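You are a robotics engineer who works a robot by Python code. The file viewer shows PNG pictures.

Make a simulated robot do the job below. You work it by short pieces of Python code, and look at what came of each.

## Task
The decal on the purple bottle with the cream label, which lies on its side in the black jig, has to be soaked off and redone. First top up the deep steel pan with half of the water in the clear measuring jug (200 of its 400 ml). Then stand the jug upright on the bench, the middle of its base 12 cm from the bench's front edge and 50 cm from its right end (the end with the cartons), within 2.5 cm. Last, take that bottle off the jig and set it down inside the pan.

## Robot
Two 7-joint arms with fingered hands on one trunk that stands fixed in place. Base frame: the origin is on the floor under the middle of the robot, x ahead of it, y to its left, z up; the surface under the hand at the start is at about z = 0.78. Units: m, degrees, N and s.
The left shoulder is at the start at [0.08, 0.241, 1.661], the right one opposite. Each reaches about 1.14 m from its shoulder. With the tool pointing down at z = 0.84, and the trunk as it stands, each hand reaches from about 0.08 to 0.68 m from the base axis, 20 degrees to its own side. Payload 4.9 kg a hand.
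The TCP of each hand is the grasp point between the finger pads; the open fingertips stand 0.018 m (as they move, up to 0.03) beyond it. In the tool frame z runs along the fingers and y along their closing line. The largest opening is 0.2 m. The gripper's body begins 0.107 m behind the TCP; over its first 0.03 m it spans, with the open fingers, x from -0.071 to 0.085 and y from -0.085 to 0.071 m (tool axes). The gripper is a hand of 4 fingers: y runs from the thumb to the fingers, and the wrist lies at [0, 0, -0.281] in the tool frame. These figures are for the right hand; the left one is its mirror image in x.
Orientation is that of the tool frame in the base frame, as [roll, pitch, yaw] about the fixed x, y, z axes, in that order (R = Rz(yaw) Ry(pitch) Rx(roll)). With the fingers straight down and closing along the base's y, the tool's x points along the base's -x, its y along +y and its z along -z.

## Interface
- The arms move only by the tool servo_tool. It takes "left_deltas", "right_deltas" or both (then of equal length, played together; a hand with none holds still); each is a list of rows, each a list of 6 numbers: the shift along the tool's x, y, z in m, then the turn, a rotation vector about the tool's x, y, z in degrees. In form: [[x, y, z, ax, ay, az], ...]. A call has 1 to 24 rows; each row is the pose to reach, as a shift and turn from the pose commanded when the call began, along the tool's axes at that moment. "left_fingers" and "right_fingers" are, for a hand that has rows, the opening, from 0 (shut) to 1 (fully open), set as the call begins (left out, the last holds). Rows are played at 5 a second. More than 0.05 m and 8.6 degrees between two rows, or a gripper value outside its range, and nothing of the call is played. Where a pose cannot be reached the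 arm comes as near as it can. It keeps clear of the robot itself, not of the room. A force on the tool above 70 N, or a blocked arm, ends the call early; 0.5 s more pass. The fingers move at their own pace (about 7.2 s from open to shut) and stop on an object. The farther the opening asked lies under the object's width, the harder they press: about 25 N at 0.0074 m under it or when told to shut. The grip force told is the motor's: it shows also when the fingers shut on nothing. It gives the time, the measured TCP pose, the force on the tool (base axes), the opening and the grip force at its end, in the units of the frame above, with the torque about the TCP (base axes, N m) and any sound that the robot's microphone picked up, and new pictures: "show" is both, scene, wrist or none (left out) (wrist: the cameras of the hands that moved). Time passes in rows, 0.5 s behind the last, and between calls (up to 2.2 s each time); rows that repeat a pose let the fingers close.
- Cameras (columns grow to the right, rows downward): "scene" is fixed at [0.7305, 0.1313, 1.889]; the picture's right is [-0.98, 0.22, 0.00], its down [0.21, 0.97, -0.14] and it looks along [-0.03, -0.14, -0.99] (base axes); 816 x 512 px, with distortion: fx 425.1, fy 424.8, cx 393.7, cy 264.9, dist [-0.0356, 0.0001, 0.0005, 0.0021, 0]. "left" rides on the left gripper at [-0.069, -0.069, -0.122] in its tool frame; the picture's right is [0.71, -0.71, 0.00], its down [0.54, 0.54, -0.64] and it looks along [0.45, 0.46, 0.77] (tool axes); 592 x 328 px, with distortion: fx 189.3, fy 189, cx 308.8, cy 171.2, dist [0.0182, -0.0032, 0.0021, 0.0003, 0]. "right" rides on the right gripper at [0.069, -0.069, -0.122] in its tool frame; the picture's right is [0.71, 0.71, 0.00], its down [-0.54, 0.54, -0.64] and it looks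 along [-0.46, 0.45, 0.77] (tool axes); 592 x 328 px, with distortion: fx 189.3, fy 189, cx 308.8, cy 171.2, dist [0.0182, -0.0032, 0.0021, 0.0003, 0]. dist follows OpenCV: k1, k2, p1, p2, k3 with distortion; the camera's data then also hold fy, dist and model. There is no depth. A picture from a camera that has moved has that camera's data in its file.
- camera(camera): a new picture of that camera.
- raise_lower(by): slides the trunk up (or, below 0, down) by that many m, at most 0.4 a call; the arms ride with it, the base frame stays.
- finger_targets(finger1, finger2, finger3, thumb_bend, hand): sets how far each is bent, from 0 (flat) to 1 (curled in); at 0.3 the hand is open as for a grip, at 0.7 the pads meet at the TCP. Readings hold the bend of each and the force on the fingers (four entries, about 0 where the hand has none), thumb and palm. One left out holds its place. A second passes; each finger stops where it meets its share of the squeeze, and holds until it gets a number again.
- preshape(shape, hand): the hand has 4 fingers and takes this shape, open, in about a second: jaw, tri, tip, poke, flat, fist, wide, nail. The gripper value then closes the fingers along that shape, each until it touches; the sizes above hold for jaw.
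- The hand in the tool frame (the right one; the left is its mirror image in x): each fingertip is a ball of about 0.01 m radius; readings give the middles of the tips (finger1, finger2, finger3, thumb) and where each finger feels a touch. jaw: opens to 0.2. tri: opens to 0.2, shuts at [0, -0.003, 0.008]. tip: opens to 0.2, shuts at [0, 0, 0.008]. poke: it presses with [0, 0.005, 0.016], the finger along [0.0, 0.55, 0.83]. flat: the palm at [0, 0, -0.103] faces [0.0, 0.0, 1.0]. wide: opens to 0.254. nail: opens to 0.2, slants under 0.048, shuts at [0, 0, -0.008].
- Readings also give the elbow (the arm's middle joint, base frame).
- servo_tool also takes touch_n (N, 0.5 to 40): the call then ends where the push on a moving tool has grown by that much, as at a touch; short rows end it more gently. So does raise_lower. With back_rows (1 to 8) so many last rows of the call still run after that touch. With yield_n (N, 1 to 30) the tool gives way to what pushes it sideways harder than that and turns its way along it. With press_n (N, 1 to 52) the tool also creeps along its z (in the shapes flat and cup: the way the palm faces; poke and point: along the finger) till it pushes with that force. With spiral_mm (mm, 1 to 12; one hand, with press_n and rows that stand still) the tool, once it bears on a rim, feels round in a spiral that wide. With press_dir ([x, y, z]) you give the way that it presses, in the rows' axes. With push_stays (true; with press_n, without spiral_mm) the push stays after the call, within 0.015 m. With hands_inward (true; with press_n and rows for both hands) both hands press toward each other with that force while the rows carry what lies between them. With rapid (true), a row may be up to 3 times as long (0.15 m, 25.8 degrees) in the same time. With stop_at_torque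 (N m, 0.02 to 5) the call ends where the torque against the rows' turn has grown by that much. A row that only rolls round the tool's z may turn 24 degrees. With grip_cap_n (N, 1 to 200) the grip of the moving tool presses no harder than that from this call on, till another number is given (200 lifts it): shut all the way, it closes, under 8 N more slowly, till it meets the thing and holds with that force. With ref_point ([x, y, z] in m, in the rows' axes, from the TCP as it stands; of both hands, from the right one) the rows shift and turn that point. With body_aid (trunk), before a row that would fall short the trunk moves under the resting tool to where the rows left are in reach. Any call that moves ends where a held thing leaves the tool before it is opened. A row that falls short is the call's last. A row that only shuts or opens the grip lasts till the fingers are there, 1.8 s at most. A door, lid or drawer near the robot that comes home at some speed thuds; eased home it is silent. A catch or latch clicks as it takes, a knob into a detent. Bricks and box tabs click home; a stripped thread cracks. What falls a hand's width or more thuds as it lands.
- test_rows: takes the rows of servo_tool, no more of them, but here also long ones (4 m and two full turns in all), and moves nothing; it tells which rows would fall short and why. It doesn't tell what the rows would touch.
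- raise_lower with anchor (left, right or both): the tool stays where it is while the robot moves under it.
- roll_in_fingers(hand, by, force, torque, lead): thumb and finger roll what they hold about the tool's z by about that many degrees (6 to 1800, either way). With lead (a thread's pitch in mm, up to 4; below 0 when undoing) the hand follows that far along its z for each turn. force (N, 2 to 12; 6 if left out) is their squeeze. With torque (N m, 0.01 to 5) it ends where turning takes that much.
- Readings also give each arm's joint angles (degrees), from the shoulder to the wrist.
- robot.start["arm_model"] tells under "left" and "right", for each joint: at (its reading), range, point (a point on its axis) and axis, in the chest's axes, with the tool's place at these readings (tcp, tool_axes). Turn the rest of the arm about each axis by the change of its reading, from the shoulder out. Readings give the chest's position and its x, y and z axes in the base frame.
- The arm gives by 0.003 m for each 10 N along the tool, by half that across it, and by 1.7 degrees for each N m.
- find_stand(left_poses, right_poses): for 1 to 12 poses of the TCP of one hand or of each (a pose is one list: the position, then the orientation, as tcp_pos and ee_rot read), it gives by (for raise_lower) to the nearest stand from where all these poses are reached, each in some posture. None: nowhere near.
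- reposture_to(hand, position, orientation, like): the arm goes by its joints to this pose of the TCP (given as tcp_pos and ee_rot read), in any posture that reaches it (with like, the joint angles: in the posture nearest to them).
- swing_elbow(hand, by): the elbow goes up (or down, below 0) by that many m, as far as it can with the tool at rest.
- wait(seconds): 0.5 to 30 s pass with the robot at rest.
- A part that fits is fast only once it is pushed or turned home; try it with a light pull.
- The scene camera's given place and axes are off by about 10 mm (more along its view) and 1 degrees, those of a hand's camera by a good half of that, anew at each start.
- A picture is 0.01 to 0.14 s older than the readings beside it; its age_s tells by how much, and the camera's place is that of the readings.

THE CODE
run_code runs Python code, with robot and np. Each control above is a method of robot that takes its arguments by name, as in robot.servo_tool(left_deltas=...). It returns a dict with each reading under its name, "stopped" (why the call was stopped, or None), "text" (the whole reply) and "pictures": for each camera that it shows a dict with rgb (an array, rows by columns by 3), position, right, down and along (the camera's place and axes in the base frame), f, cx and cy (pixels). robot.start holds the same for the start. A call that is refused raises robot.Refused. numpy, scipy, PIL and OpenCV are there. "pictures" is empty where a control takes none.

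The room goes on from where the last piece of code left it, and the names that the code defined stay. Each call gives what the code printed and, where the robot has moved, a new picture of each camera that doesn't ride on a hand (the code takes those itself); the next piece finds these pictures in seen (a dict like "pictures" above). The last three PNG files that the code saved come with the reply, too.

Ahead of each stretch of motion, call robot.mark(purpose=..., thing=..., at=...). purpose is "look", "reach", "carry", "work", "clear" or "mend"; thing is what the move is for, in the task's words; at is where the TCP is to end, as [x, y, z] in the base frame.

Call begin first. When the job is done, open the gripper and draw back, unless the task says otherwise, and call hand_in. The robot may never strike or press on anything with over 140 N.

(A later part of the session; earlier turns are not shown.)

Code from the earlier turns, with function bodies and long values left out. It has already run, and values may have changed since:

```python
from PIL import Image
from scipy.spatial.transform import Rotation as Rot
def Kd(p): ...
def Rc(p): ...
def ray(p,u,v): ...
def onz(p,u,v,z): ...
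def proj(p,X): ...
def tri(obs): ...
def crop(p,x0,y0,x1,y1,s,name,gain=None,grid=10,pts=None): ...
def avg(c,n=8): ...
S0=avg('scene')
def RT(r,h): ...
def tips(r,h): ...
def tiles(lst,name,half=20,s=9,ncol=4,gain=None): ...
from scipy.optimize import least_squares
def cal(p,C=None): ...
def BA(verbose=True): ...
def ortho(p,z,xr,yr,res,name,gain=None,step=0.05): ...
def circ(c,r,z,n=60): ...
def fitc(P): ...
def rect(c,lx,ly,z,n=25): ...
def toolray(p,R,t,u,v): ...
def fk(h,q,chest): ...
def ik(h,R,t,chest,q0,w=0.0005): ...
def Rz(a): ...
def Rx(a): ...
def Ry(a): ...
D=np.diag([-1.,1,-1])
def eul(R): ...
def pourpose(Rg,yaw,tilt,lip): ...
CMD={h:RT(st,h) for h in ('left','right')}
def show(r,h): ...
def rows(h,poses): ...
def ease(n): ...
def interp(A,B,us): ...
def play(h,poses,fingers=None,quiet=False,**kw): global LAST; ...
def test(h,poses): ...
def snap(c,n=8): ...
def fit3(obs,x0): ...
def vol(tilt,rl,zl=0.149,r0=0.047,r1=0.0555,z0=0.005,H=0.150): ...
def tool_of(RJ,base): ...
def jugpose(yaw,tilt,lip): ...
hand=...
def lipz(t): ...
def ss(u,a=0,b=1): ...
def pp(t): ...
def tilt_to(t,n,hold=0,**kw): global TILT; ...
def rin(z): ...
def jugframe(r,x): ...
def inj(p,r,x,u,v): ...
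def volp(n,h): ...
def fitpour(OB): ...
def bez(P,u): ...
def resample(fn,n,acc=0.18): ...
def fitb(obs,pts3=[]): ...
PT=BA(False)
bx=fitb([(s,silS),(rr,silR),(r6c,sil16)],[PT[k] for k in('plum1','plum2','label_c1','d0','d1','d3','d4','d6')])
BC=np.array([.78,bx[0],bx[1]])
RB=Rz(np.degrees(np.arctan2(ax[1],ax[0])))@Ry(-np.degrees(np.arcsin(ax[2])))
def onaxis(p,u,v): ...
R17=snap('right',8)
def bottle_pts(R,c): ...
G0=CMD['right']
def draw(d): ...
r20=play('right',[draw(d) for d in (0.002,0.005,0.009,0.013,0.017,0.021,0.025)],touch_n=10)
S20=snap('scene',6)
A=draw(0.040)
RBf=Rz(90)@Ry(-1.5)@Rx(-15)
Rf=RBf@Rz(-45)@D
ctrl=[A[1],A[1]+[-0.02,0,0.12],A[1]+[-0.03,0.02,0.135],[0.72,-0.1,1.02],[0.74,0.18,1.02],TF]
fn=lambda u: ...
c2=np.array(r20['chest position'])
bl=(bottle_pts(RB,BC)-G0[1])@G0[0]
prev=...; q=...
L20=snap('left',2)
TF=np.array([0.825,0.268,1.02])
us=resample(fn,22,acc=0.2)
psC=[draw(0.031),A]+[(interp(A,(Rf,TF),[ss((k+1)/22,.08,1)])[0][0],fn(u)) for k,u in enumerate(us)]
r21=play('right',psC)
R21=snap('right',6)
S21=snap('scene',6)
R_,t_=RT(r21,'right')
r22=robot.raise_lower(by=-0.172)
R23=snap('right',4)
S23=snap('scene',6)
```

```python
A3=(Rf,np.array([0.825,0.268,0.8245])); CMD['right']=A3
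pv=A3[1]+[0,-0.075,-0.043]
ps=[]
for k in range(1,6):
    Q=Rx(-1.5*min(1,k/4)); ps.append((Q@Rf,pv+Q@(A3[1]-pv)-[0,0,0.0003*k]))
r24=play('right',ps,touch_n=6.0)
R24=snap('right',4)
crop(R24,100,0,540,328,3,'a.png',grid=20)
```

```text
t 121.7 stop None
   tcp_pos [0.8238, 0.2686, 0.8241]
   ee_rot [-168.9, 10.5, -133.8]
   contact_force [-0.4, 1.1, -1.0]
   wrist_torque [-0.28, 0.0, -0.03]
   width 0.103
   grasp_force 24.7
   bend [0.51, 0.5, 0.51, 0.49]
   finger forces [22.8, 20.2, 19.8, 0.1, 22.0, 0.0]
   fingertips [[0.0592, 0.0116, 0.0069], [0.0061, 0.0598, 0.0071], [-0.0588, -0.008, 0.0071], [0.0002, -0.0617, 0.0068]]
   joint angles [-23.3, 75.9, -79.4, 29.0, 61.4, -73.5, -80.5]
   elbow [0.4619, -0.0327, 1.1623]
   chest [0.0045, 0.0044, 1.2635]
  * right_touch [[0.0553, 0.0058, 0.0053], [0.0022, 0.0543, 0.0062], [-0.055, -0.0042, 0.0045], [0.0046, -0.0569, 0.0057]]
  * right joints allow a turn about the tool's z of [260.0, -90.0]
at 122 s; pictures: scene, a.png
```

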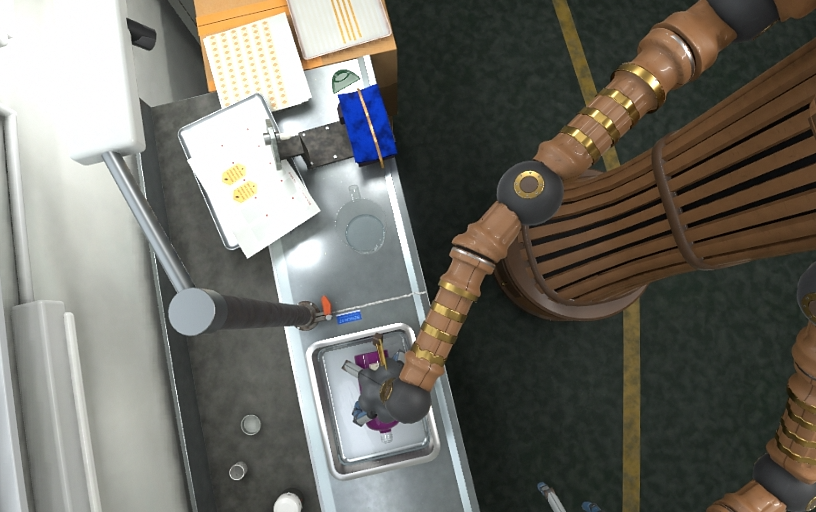

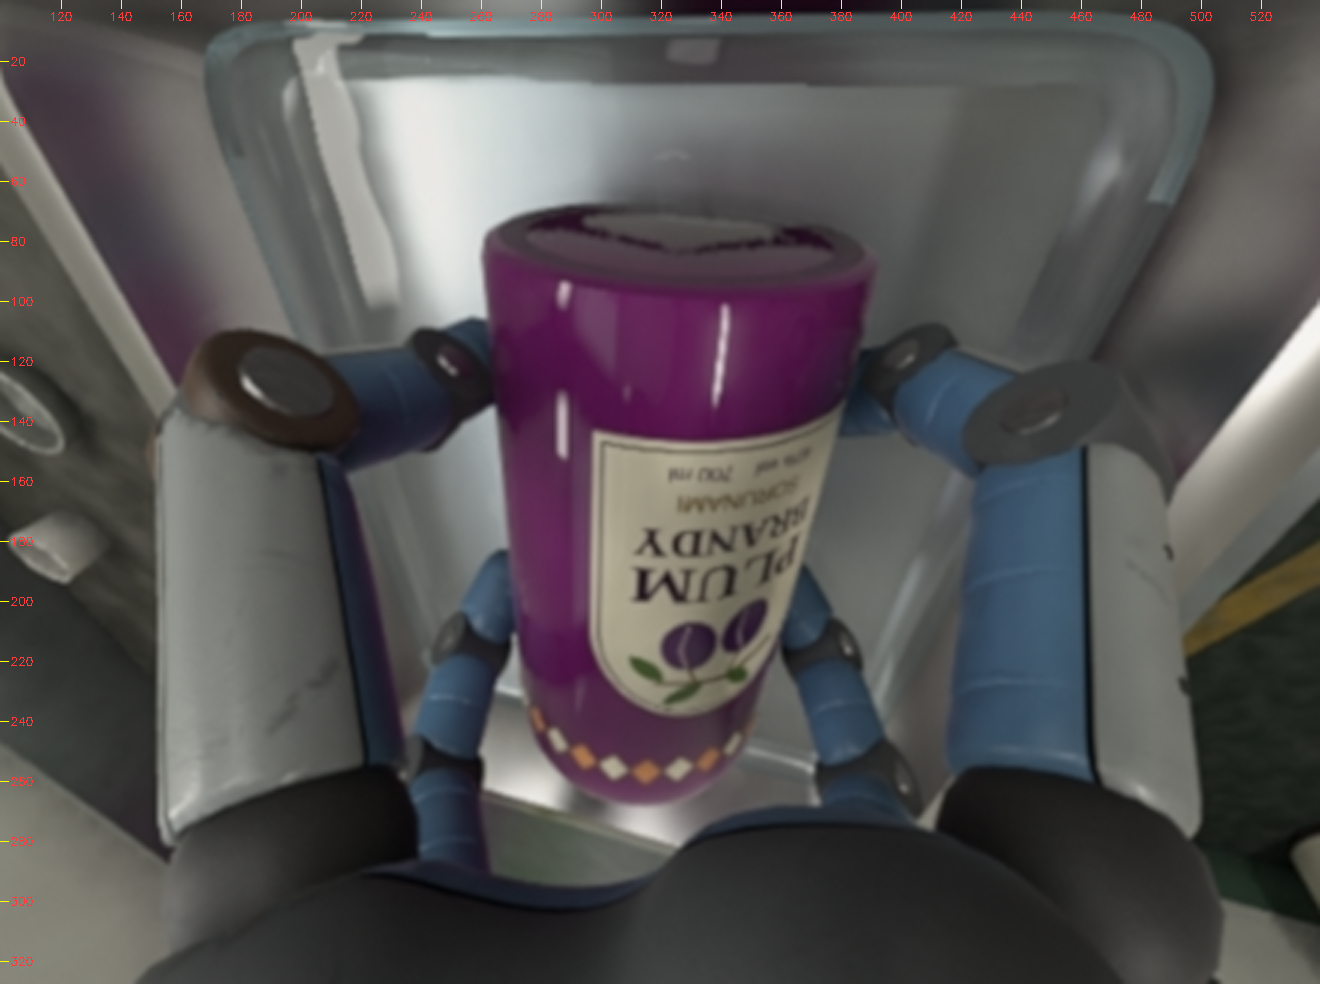

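```python
keys=['label_c1','plum1','plum2','d0','d1','d3','d4','d6']
Pb=np.array([RB.T@(PT[k]-BC) for k in keys])
def bpose(p,uv,sil,R0_,c0,extra=None):
    q=cal(p)
    def f(x):
        R=Rot.from_rotvec(x[3:]).as_matrix()@R0_; c=c0+x[:3]; o=list((proj(q,Pb@R.T+c)-uv).ravel()); a=R[:,0]
        for u,v in sil:
            d=ray(q,u,v);n=np.cross(a,d);n/=np.linalg.norm(n); t=np.linalg.lstsq(np.c_[a,-d],q['position']-c,rcond=None)[0]
            o.append((abs(n@(q['position']-c))-bx[4]-bx[5]*t[0])*1500)
        return o
    so=least_squares(f,np.zeros(6),x_scale=.01); R=Rot.from_rotvec(so.x[3:]).as_matrix()@R0_
    print((c0+so.x[:3]).round(4),'axis',R[:,0].round(3),'pitch',np.degrees(np.arcsin(R[2,0])).round(1),np.abs(so.fun).max().round(1))
bpose(R17,[(291,135.3),(327.5,204),(345.5,197),(288.5,236.5),(296.8,241.8),(317,245.8),(327.5,244.5),(345,236)],[(257,100),(266,160),(274,200),(379.5,100),(367.5,160),(359,200)],RB,BC)
Q=RT(r24,'right')[0]@G0[0].T
bpose(R24,[(297.3,143),(329,216),(347.5,208),(285.5,246),(294,252),(315.3,256.7),(326.3,256),(344,247)],[(261.5,100),(266.5,160),(270.5,200),(389.5,100),(376.5,160),(365.5,200)],Q@RB,np.array([.824,.268,.824]))
```

```text
[ 0.7822 -0.3414  0.9155] axis [0.973 0.048 0.224] pitch 13.0 1.4
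[0.8211 0.2701 0.8284] axis [0.035 0.999 0.03 ] pitch 1.7 2.1
at 122 s; pictures: none, as the robot has not moved
```

```python
robot.mark(purpose='clear',thing='purple bottle',at=[0.66,0.08,0.99])
r25=play('right',[CMD['right']]*8,fingers=0.86)
R25=snap('right',4);S25=snap('scene',4)
crop(R25,100,0,540,328,3,'a.png',grid=20)
crop(S25,280,290,480,490,6,'b.png',grid=20)
```

```text
t 125.4 stop None
   tcp_pos [0.8241, 0.2677, 0.8225]
   ee_rot [-168.8, 10.4, -133.8]
   contact_force [0.2, -0.3, -0.2]
   wrist_torque [-0.01, 0.04, 0.0]
   width 0.1727
   grasp_force 0.0
   bend [0.36, 0.36, 0.35, 0.35]
   finger forces [0.0, 0.0, 0.0, 0.1, 0.0, 0.1]
   fingertips [[0.0962, -0.0005, 0.0084], [0.0002, 0.0958, 0.0083], [-0.0959, -0.0006, 0.0083], [0.0003, -0.0964, 0.0086]]
   joint angles [-22.8, 75.8, -79.5, 30.0, 61.2, -73.8, -80.1]
   elbow [0.466, -0.035, 1.1617]
   chest [0.0046, 0.0041, 1.2634]
  * left_mean force [-0.04, 0.0, -0.03]
  * right_mean force [-0.02, 0.02, -0.33]
  * right joints allow a turn about the tool's z of [260.0, -90.0]
at 125 s; pictures: scene, a.png, b.png
```

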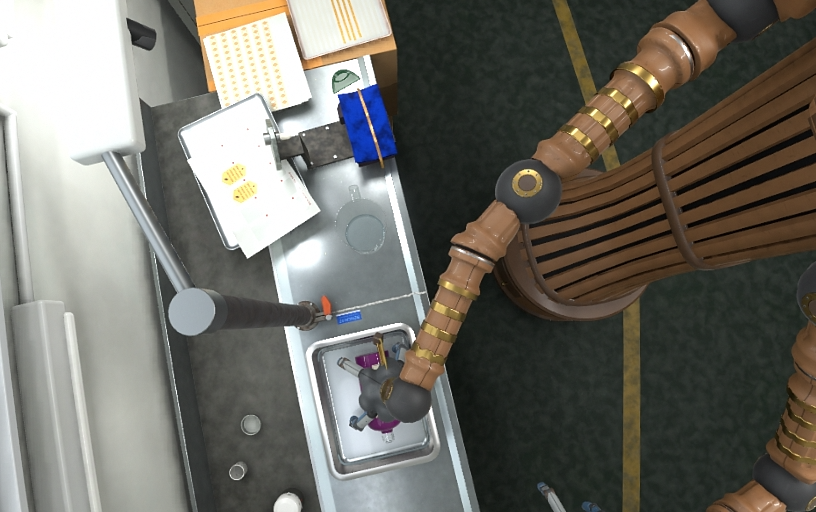

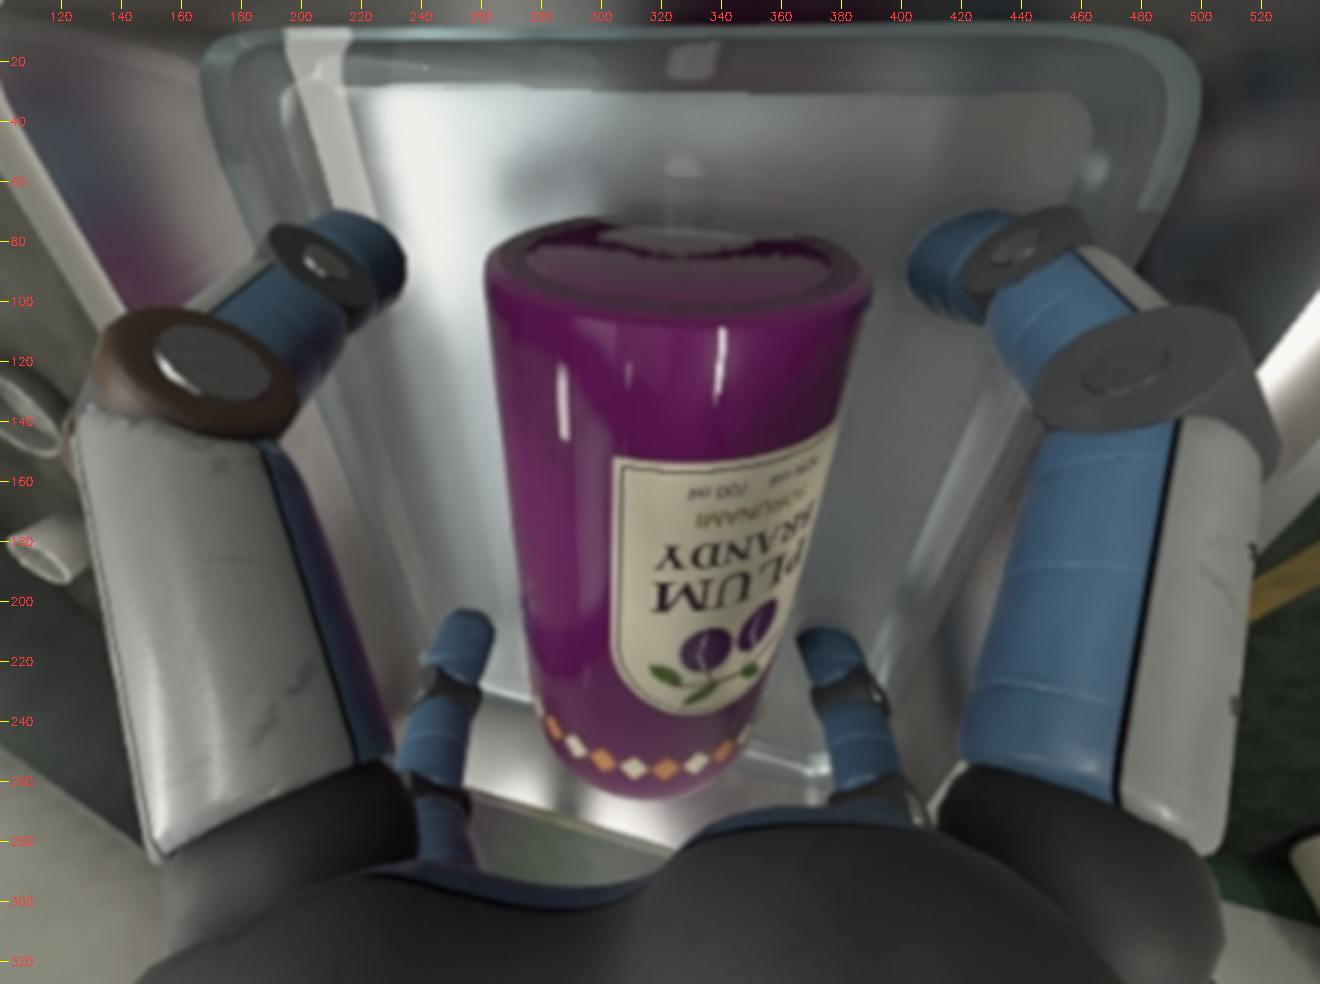

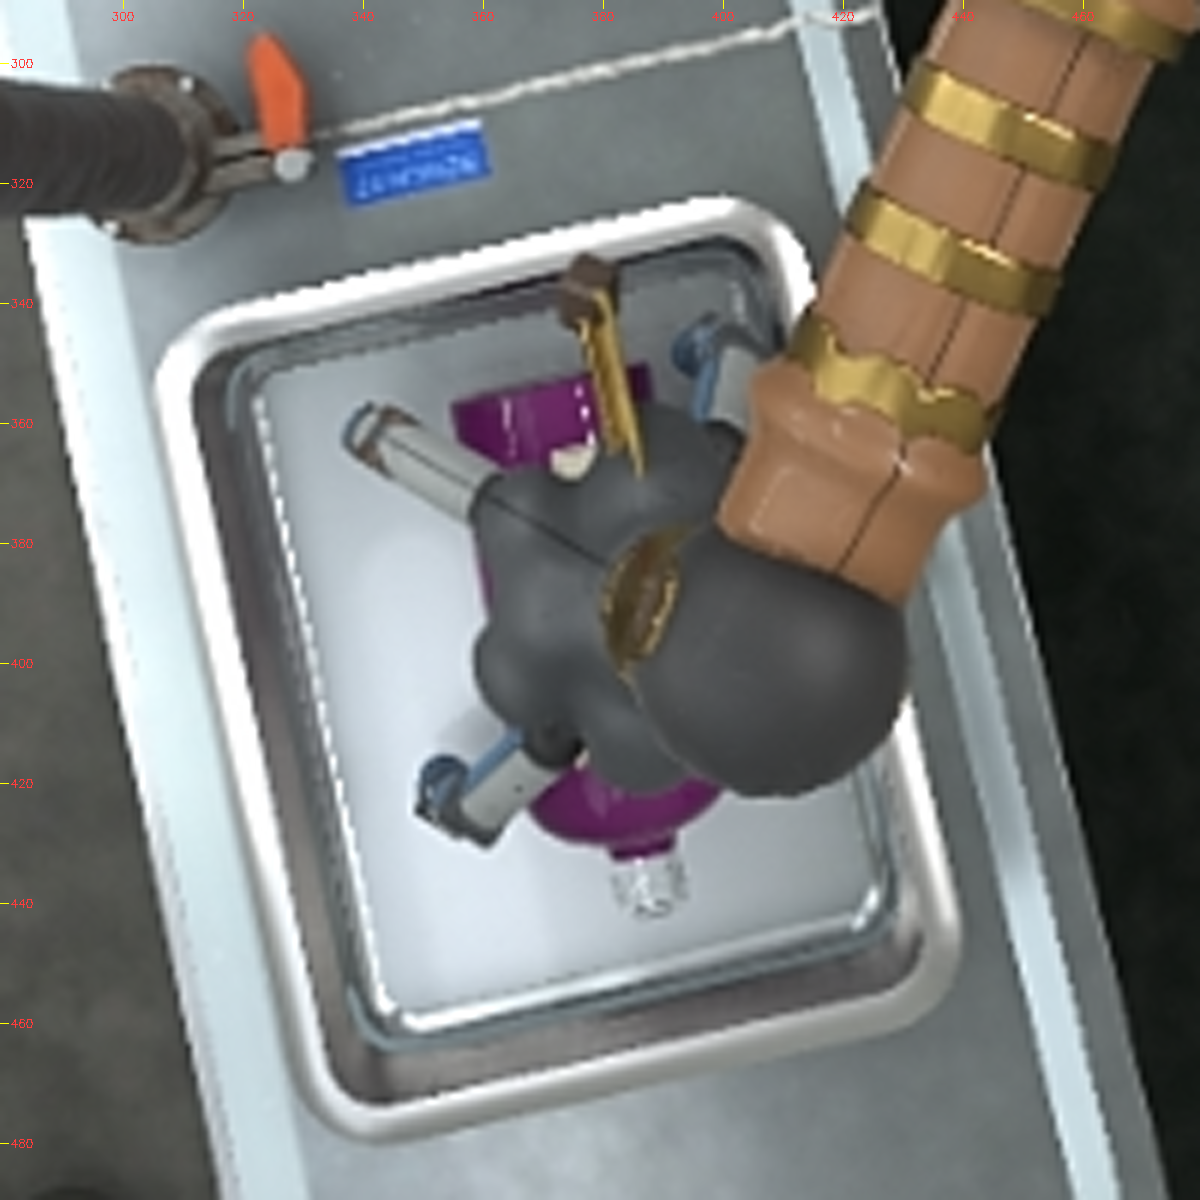

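```python
A=CMD['right']; zt=A[0][:,2]
ctrl=[A[1],A[1]-zt*0.11,A[1]-zt*0.16,[0.74,0.21,0.99],[0.66,0.12,0.99]]
ps=[(A[0],fn(u)) for u in resample(fn,16,acc=0.3)]
print(np.array([p[1] for p in ps]).round(3))
tx=robot.test_rows(right_deltas=rows('right',ps))['text'];print(tx)
if tx.startswith('every row'):
    robot.mark(purpose='clear',thing='purple bottle',at=[0.66,0.12,0.99])
    r26=play('right',ps)
S26=snap('scene',8);R26=snap('right',4)
ortho(S26,0.778,(0.58,1.3),(-0.72,0.6),0.001,'a.png')
a=S26['rgb']*S0['rgb'][:, :170].mean()/S26['rgb'][:, :170].mean()
Image.fromarray((np.abs(a-S0['rgb'])*3).clip(0,255).astype(np.uint8)).resize((1224,768)).save('b.png')
crop(R26,0,0,592,328,2,'c.png',grid=40)
s=cal(S26)
jc_=fitc(np.array([onz(s,u,v,0.810) for u,v in [(345.3,233),(365,214.3),(384.3,233),(365,252.3),(351,220),(378,247)]]))
fe=onz(s,407,211,0.785); re=[onz(s,u,v,0.778) for u,v in [(304,69.5),(356,57),(170,102.3),(205,93.3)]]
print(jc_,fe.round(4),np.round(re,4))
```

```text
[[0.824 0.269 0.824]
 [0.822 0.269 0.833]
 [0.818 0.269 0.848]
 [0.812 0.269 0.868]
 [0.804 0.267 0.894]
 [0.794 0.263 0.921]
 [0.781 0.254 0.945]
 [0.765 0.239 0.964]
 [0.747 0.22  0.976]
 [0.728 0.199 0.983]
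 [0.709 0.177 0.987]
 [0.692 0.156 0.989]
 [0.678 0.14  0.99 ]
 [0.668 0.129 0.99 ]
 [0.662 0.122 0.99 ]
 [0.66  0.12  0.99 ]]
every row is in reach
right fingertips at the last pose, as now bent (base frame): [[0.595, 0.051, 0.965], [0.595, 0.187, 0.965], [0.726, 0.187, 1.001], [0.726, 0.051, 1.001]]
t 129.7 stop None
   tcp_pos [0.6583, 0.1198, 0.9901]
   ee_rot [-169.1, 10.4, -133.9]
   contact_force [0.0, -0.3, -0.4]
   wrist_torque [-0.01, 0.04, 0.01]
   width 0.172
   grasp_force 0.0
   bend [0.36, 0.36, 0.35, 0.35]
   finger forces [0.0, 0.0, 0.0, 0.1, 0.1, 0.0]
   fingertips [[0.0962, -0.0005, 0.0084], [0.0002, 0.0958, 0.0083], [-0.0959, -0.0006, 0.0083], [0.0003, -0.0964, 0.0086]]
   joint angles [11.0, 78.0, -78.8, 100.3, 64.5, -101.7, -51.5]
   elbow [0.5173, -0.2843, 1.1818]
   chest [0.0052, 0.0034, 1.2633]
  * right joints allow a turn about the tool's z of [230.0, -120.0]
(array([ 0.7695, -0.0994]), 0.0492) [ 0.6506 -0.1375  0.785 ] [[ 0.8374 -0.6004  0.778 ]
 [ 0.6883 -0.6026  0.778 ]
 [ 1.2237 -0.5967  0.778 ]
 [ 1.1219 -0.5984  0.778 ]]
at 130 s; pictures: scene, a.png, b.png, c.png
```

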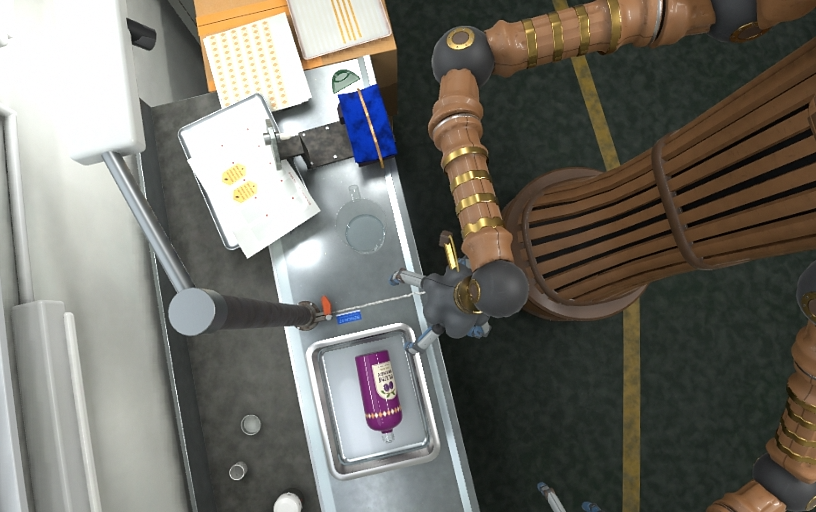

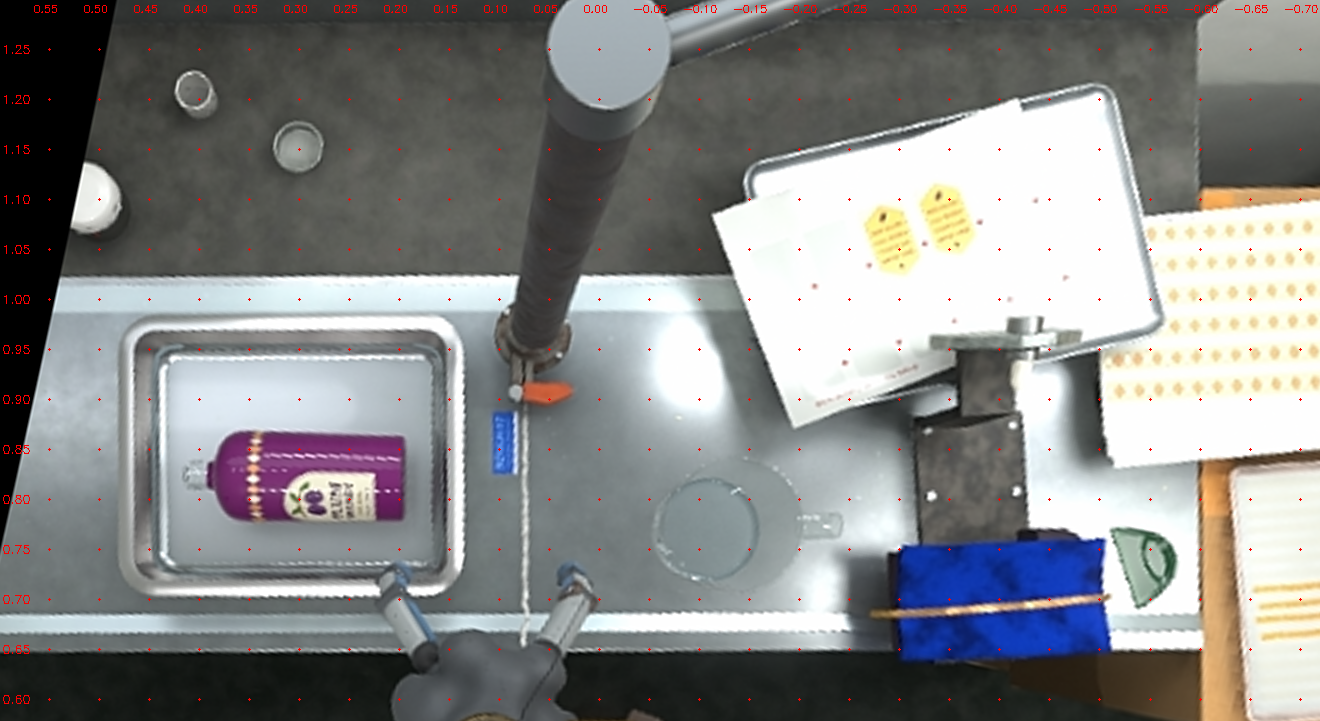

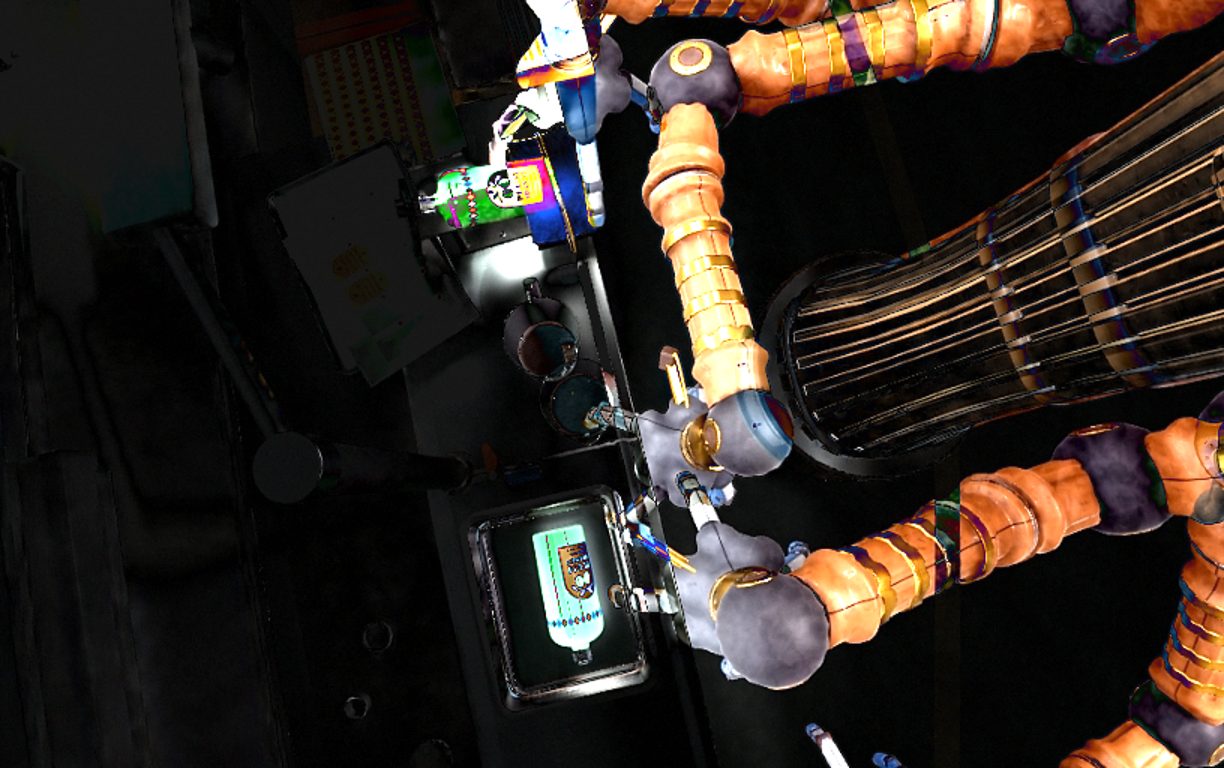

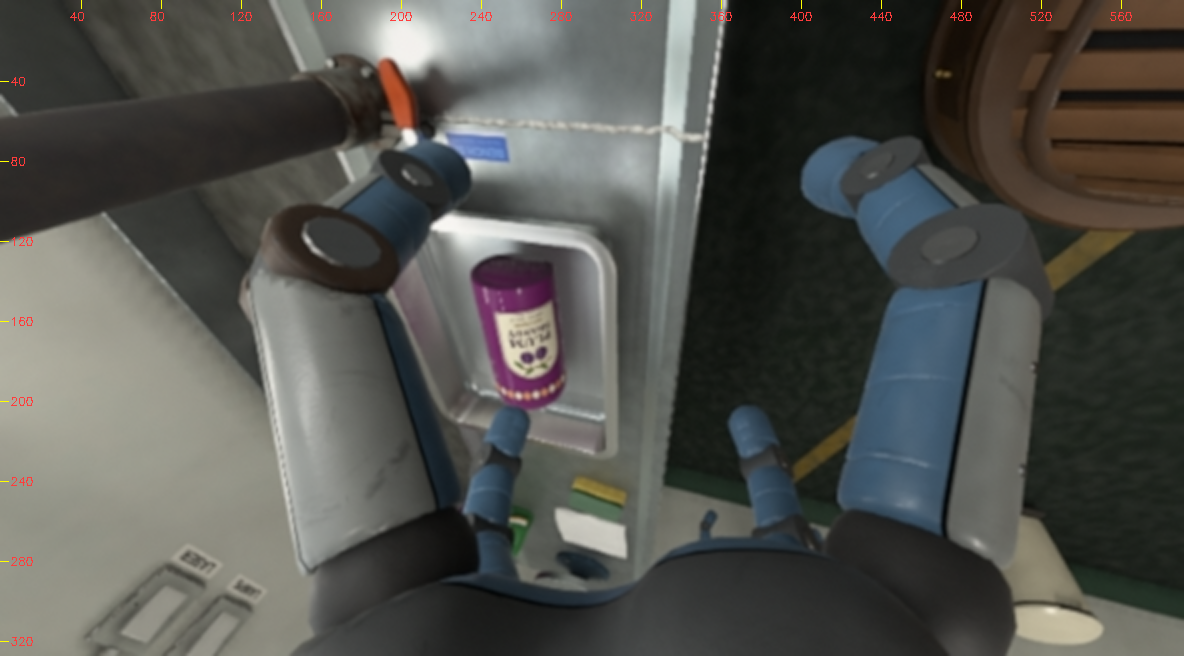

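Request:
hand_in()

```text
Handed in.
```

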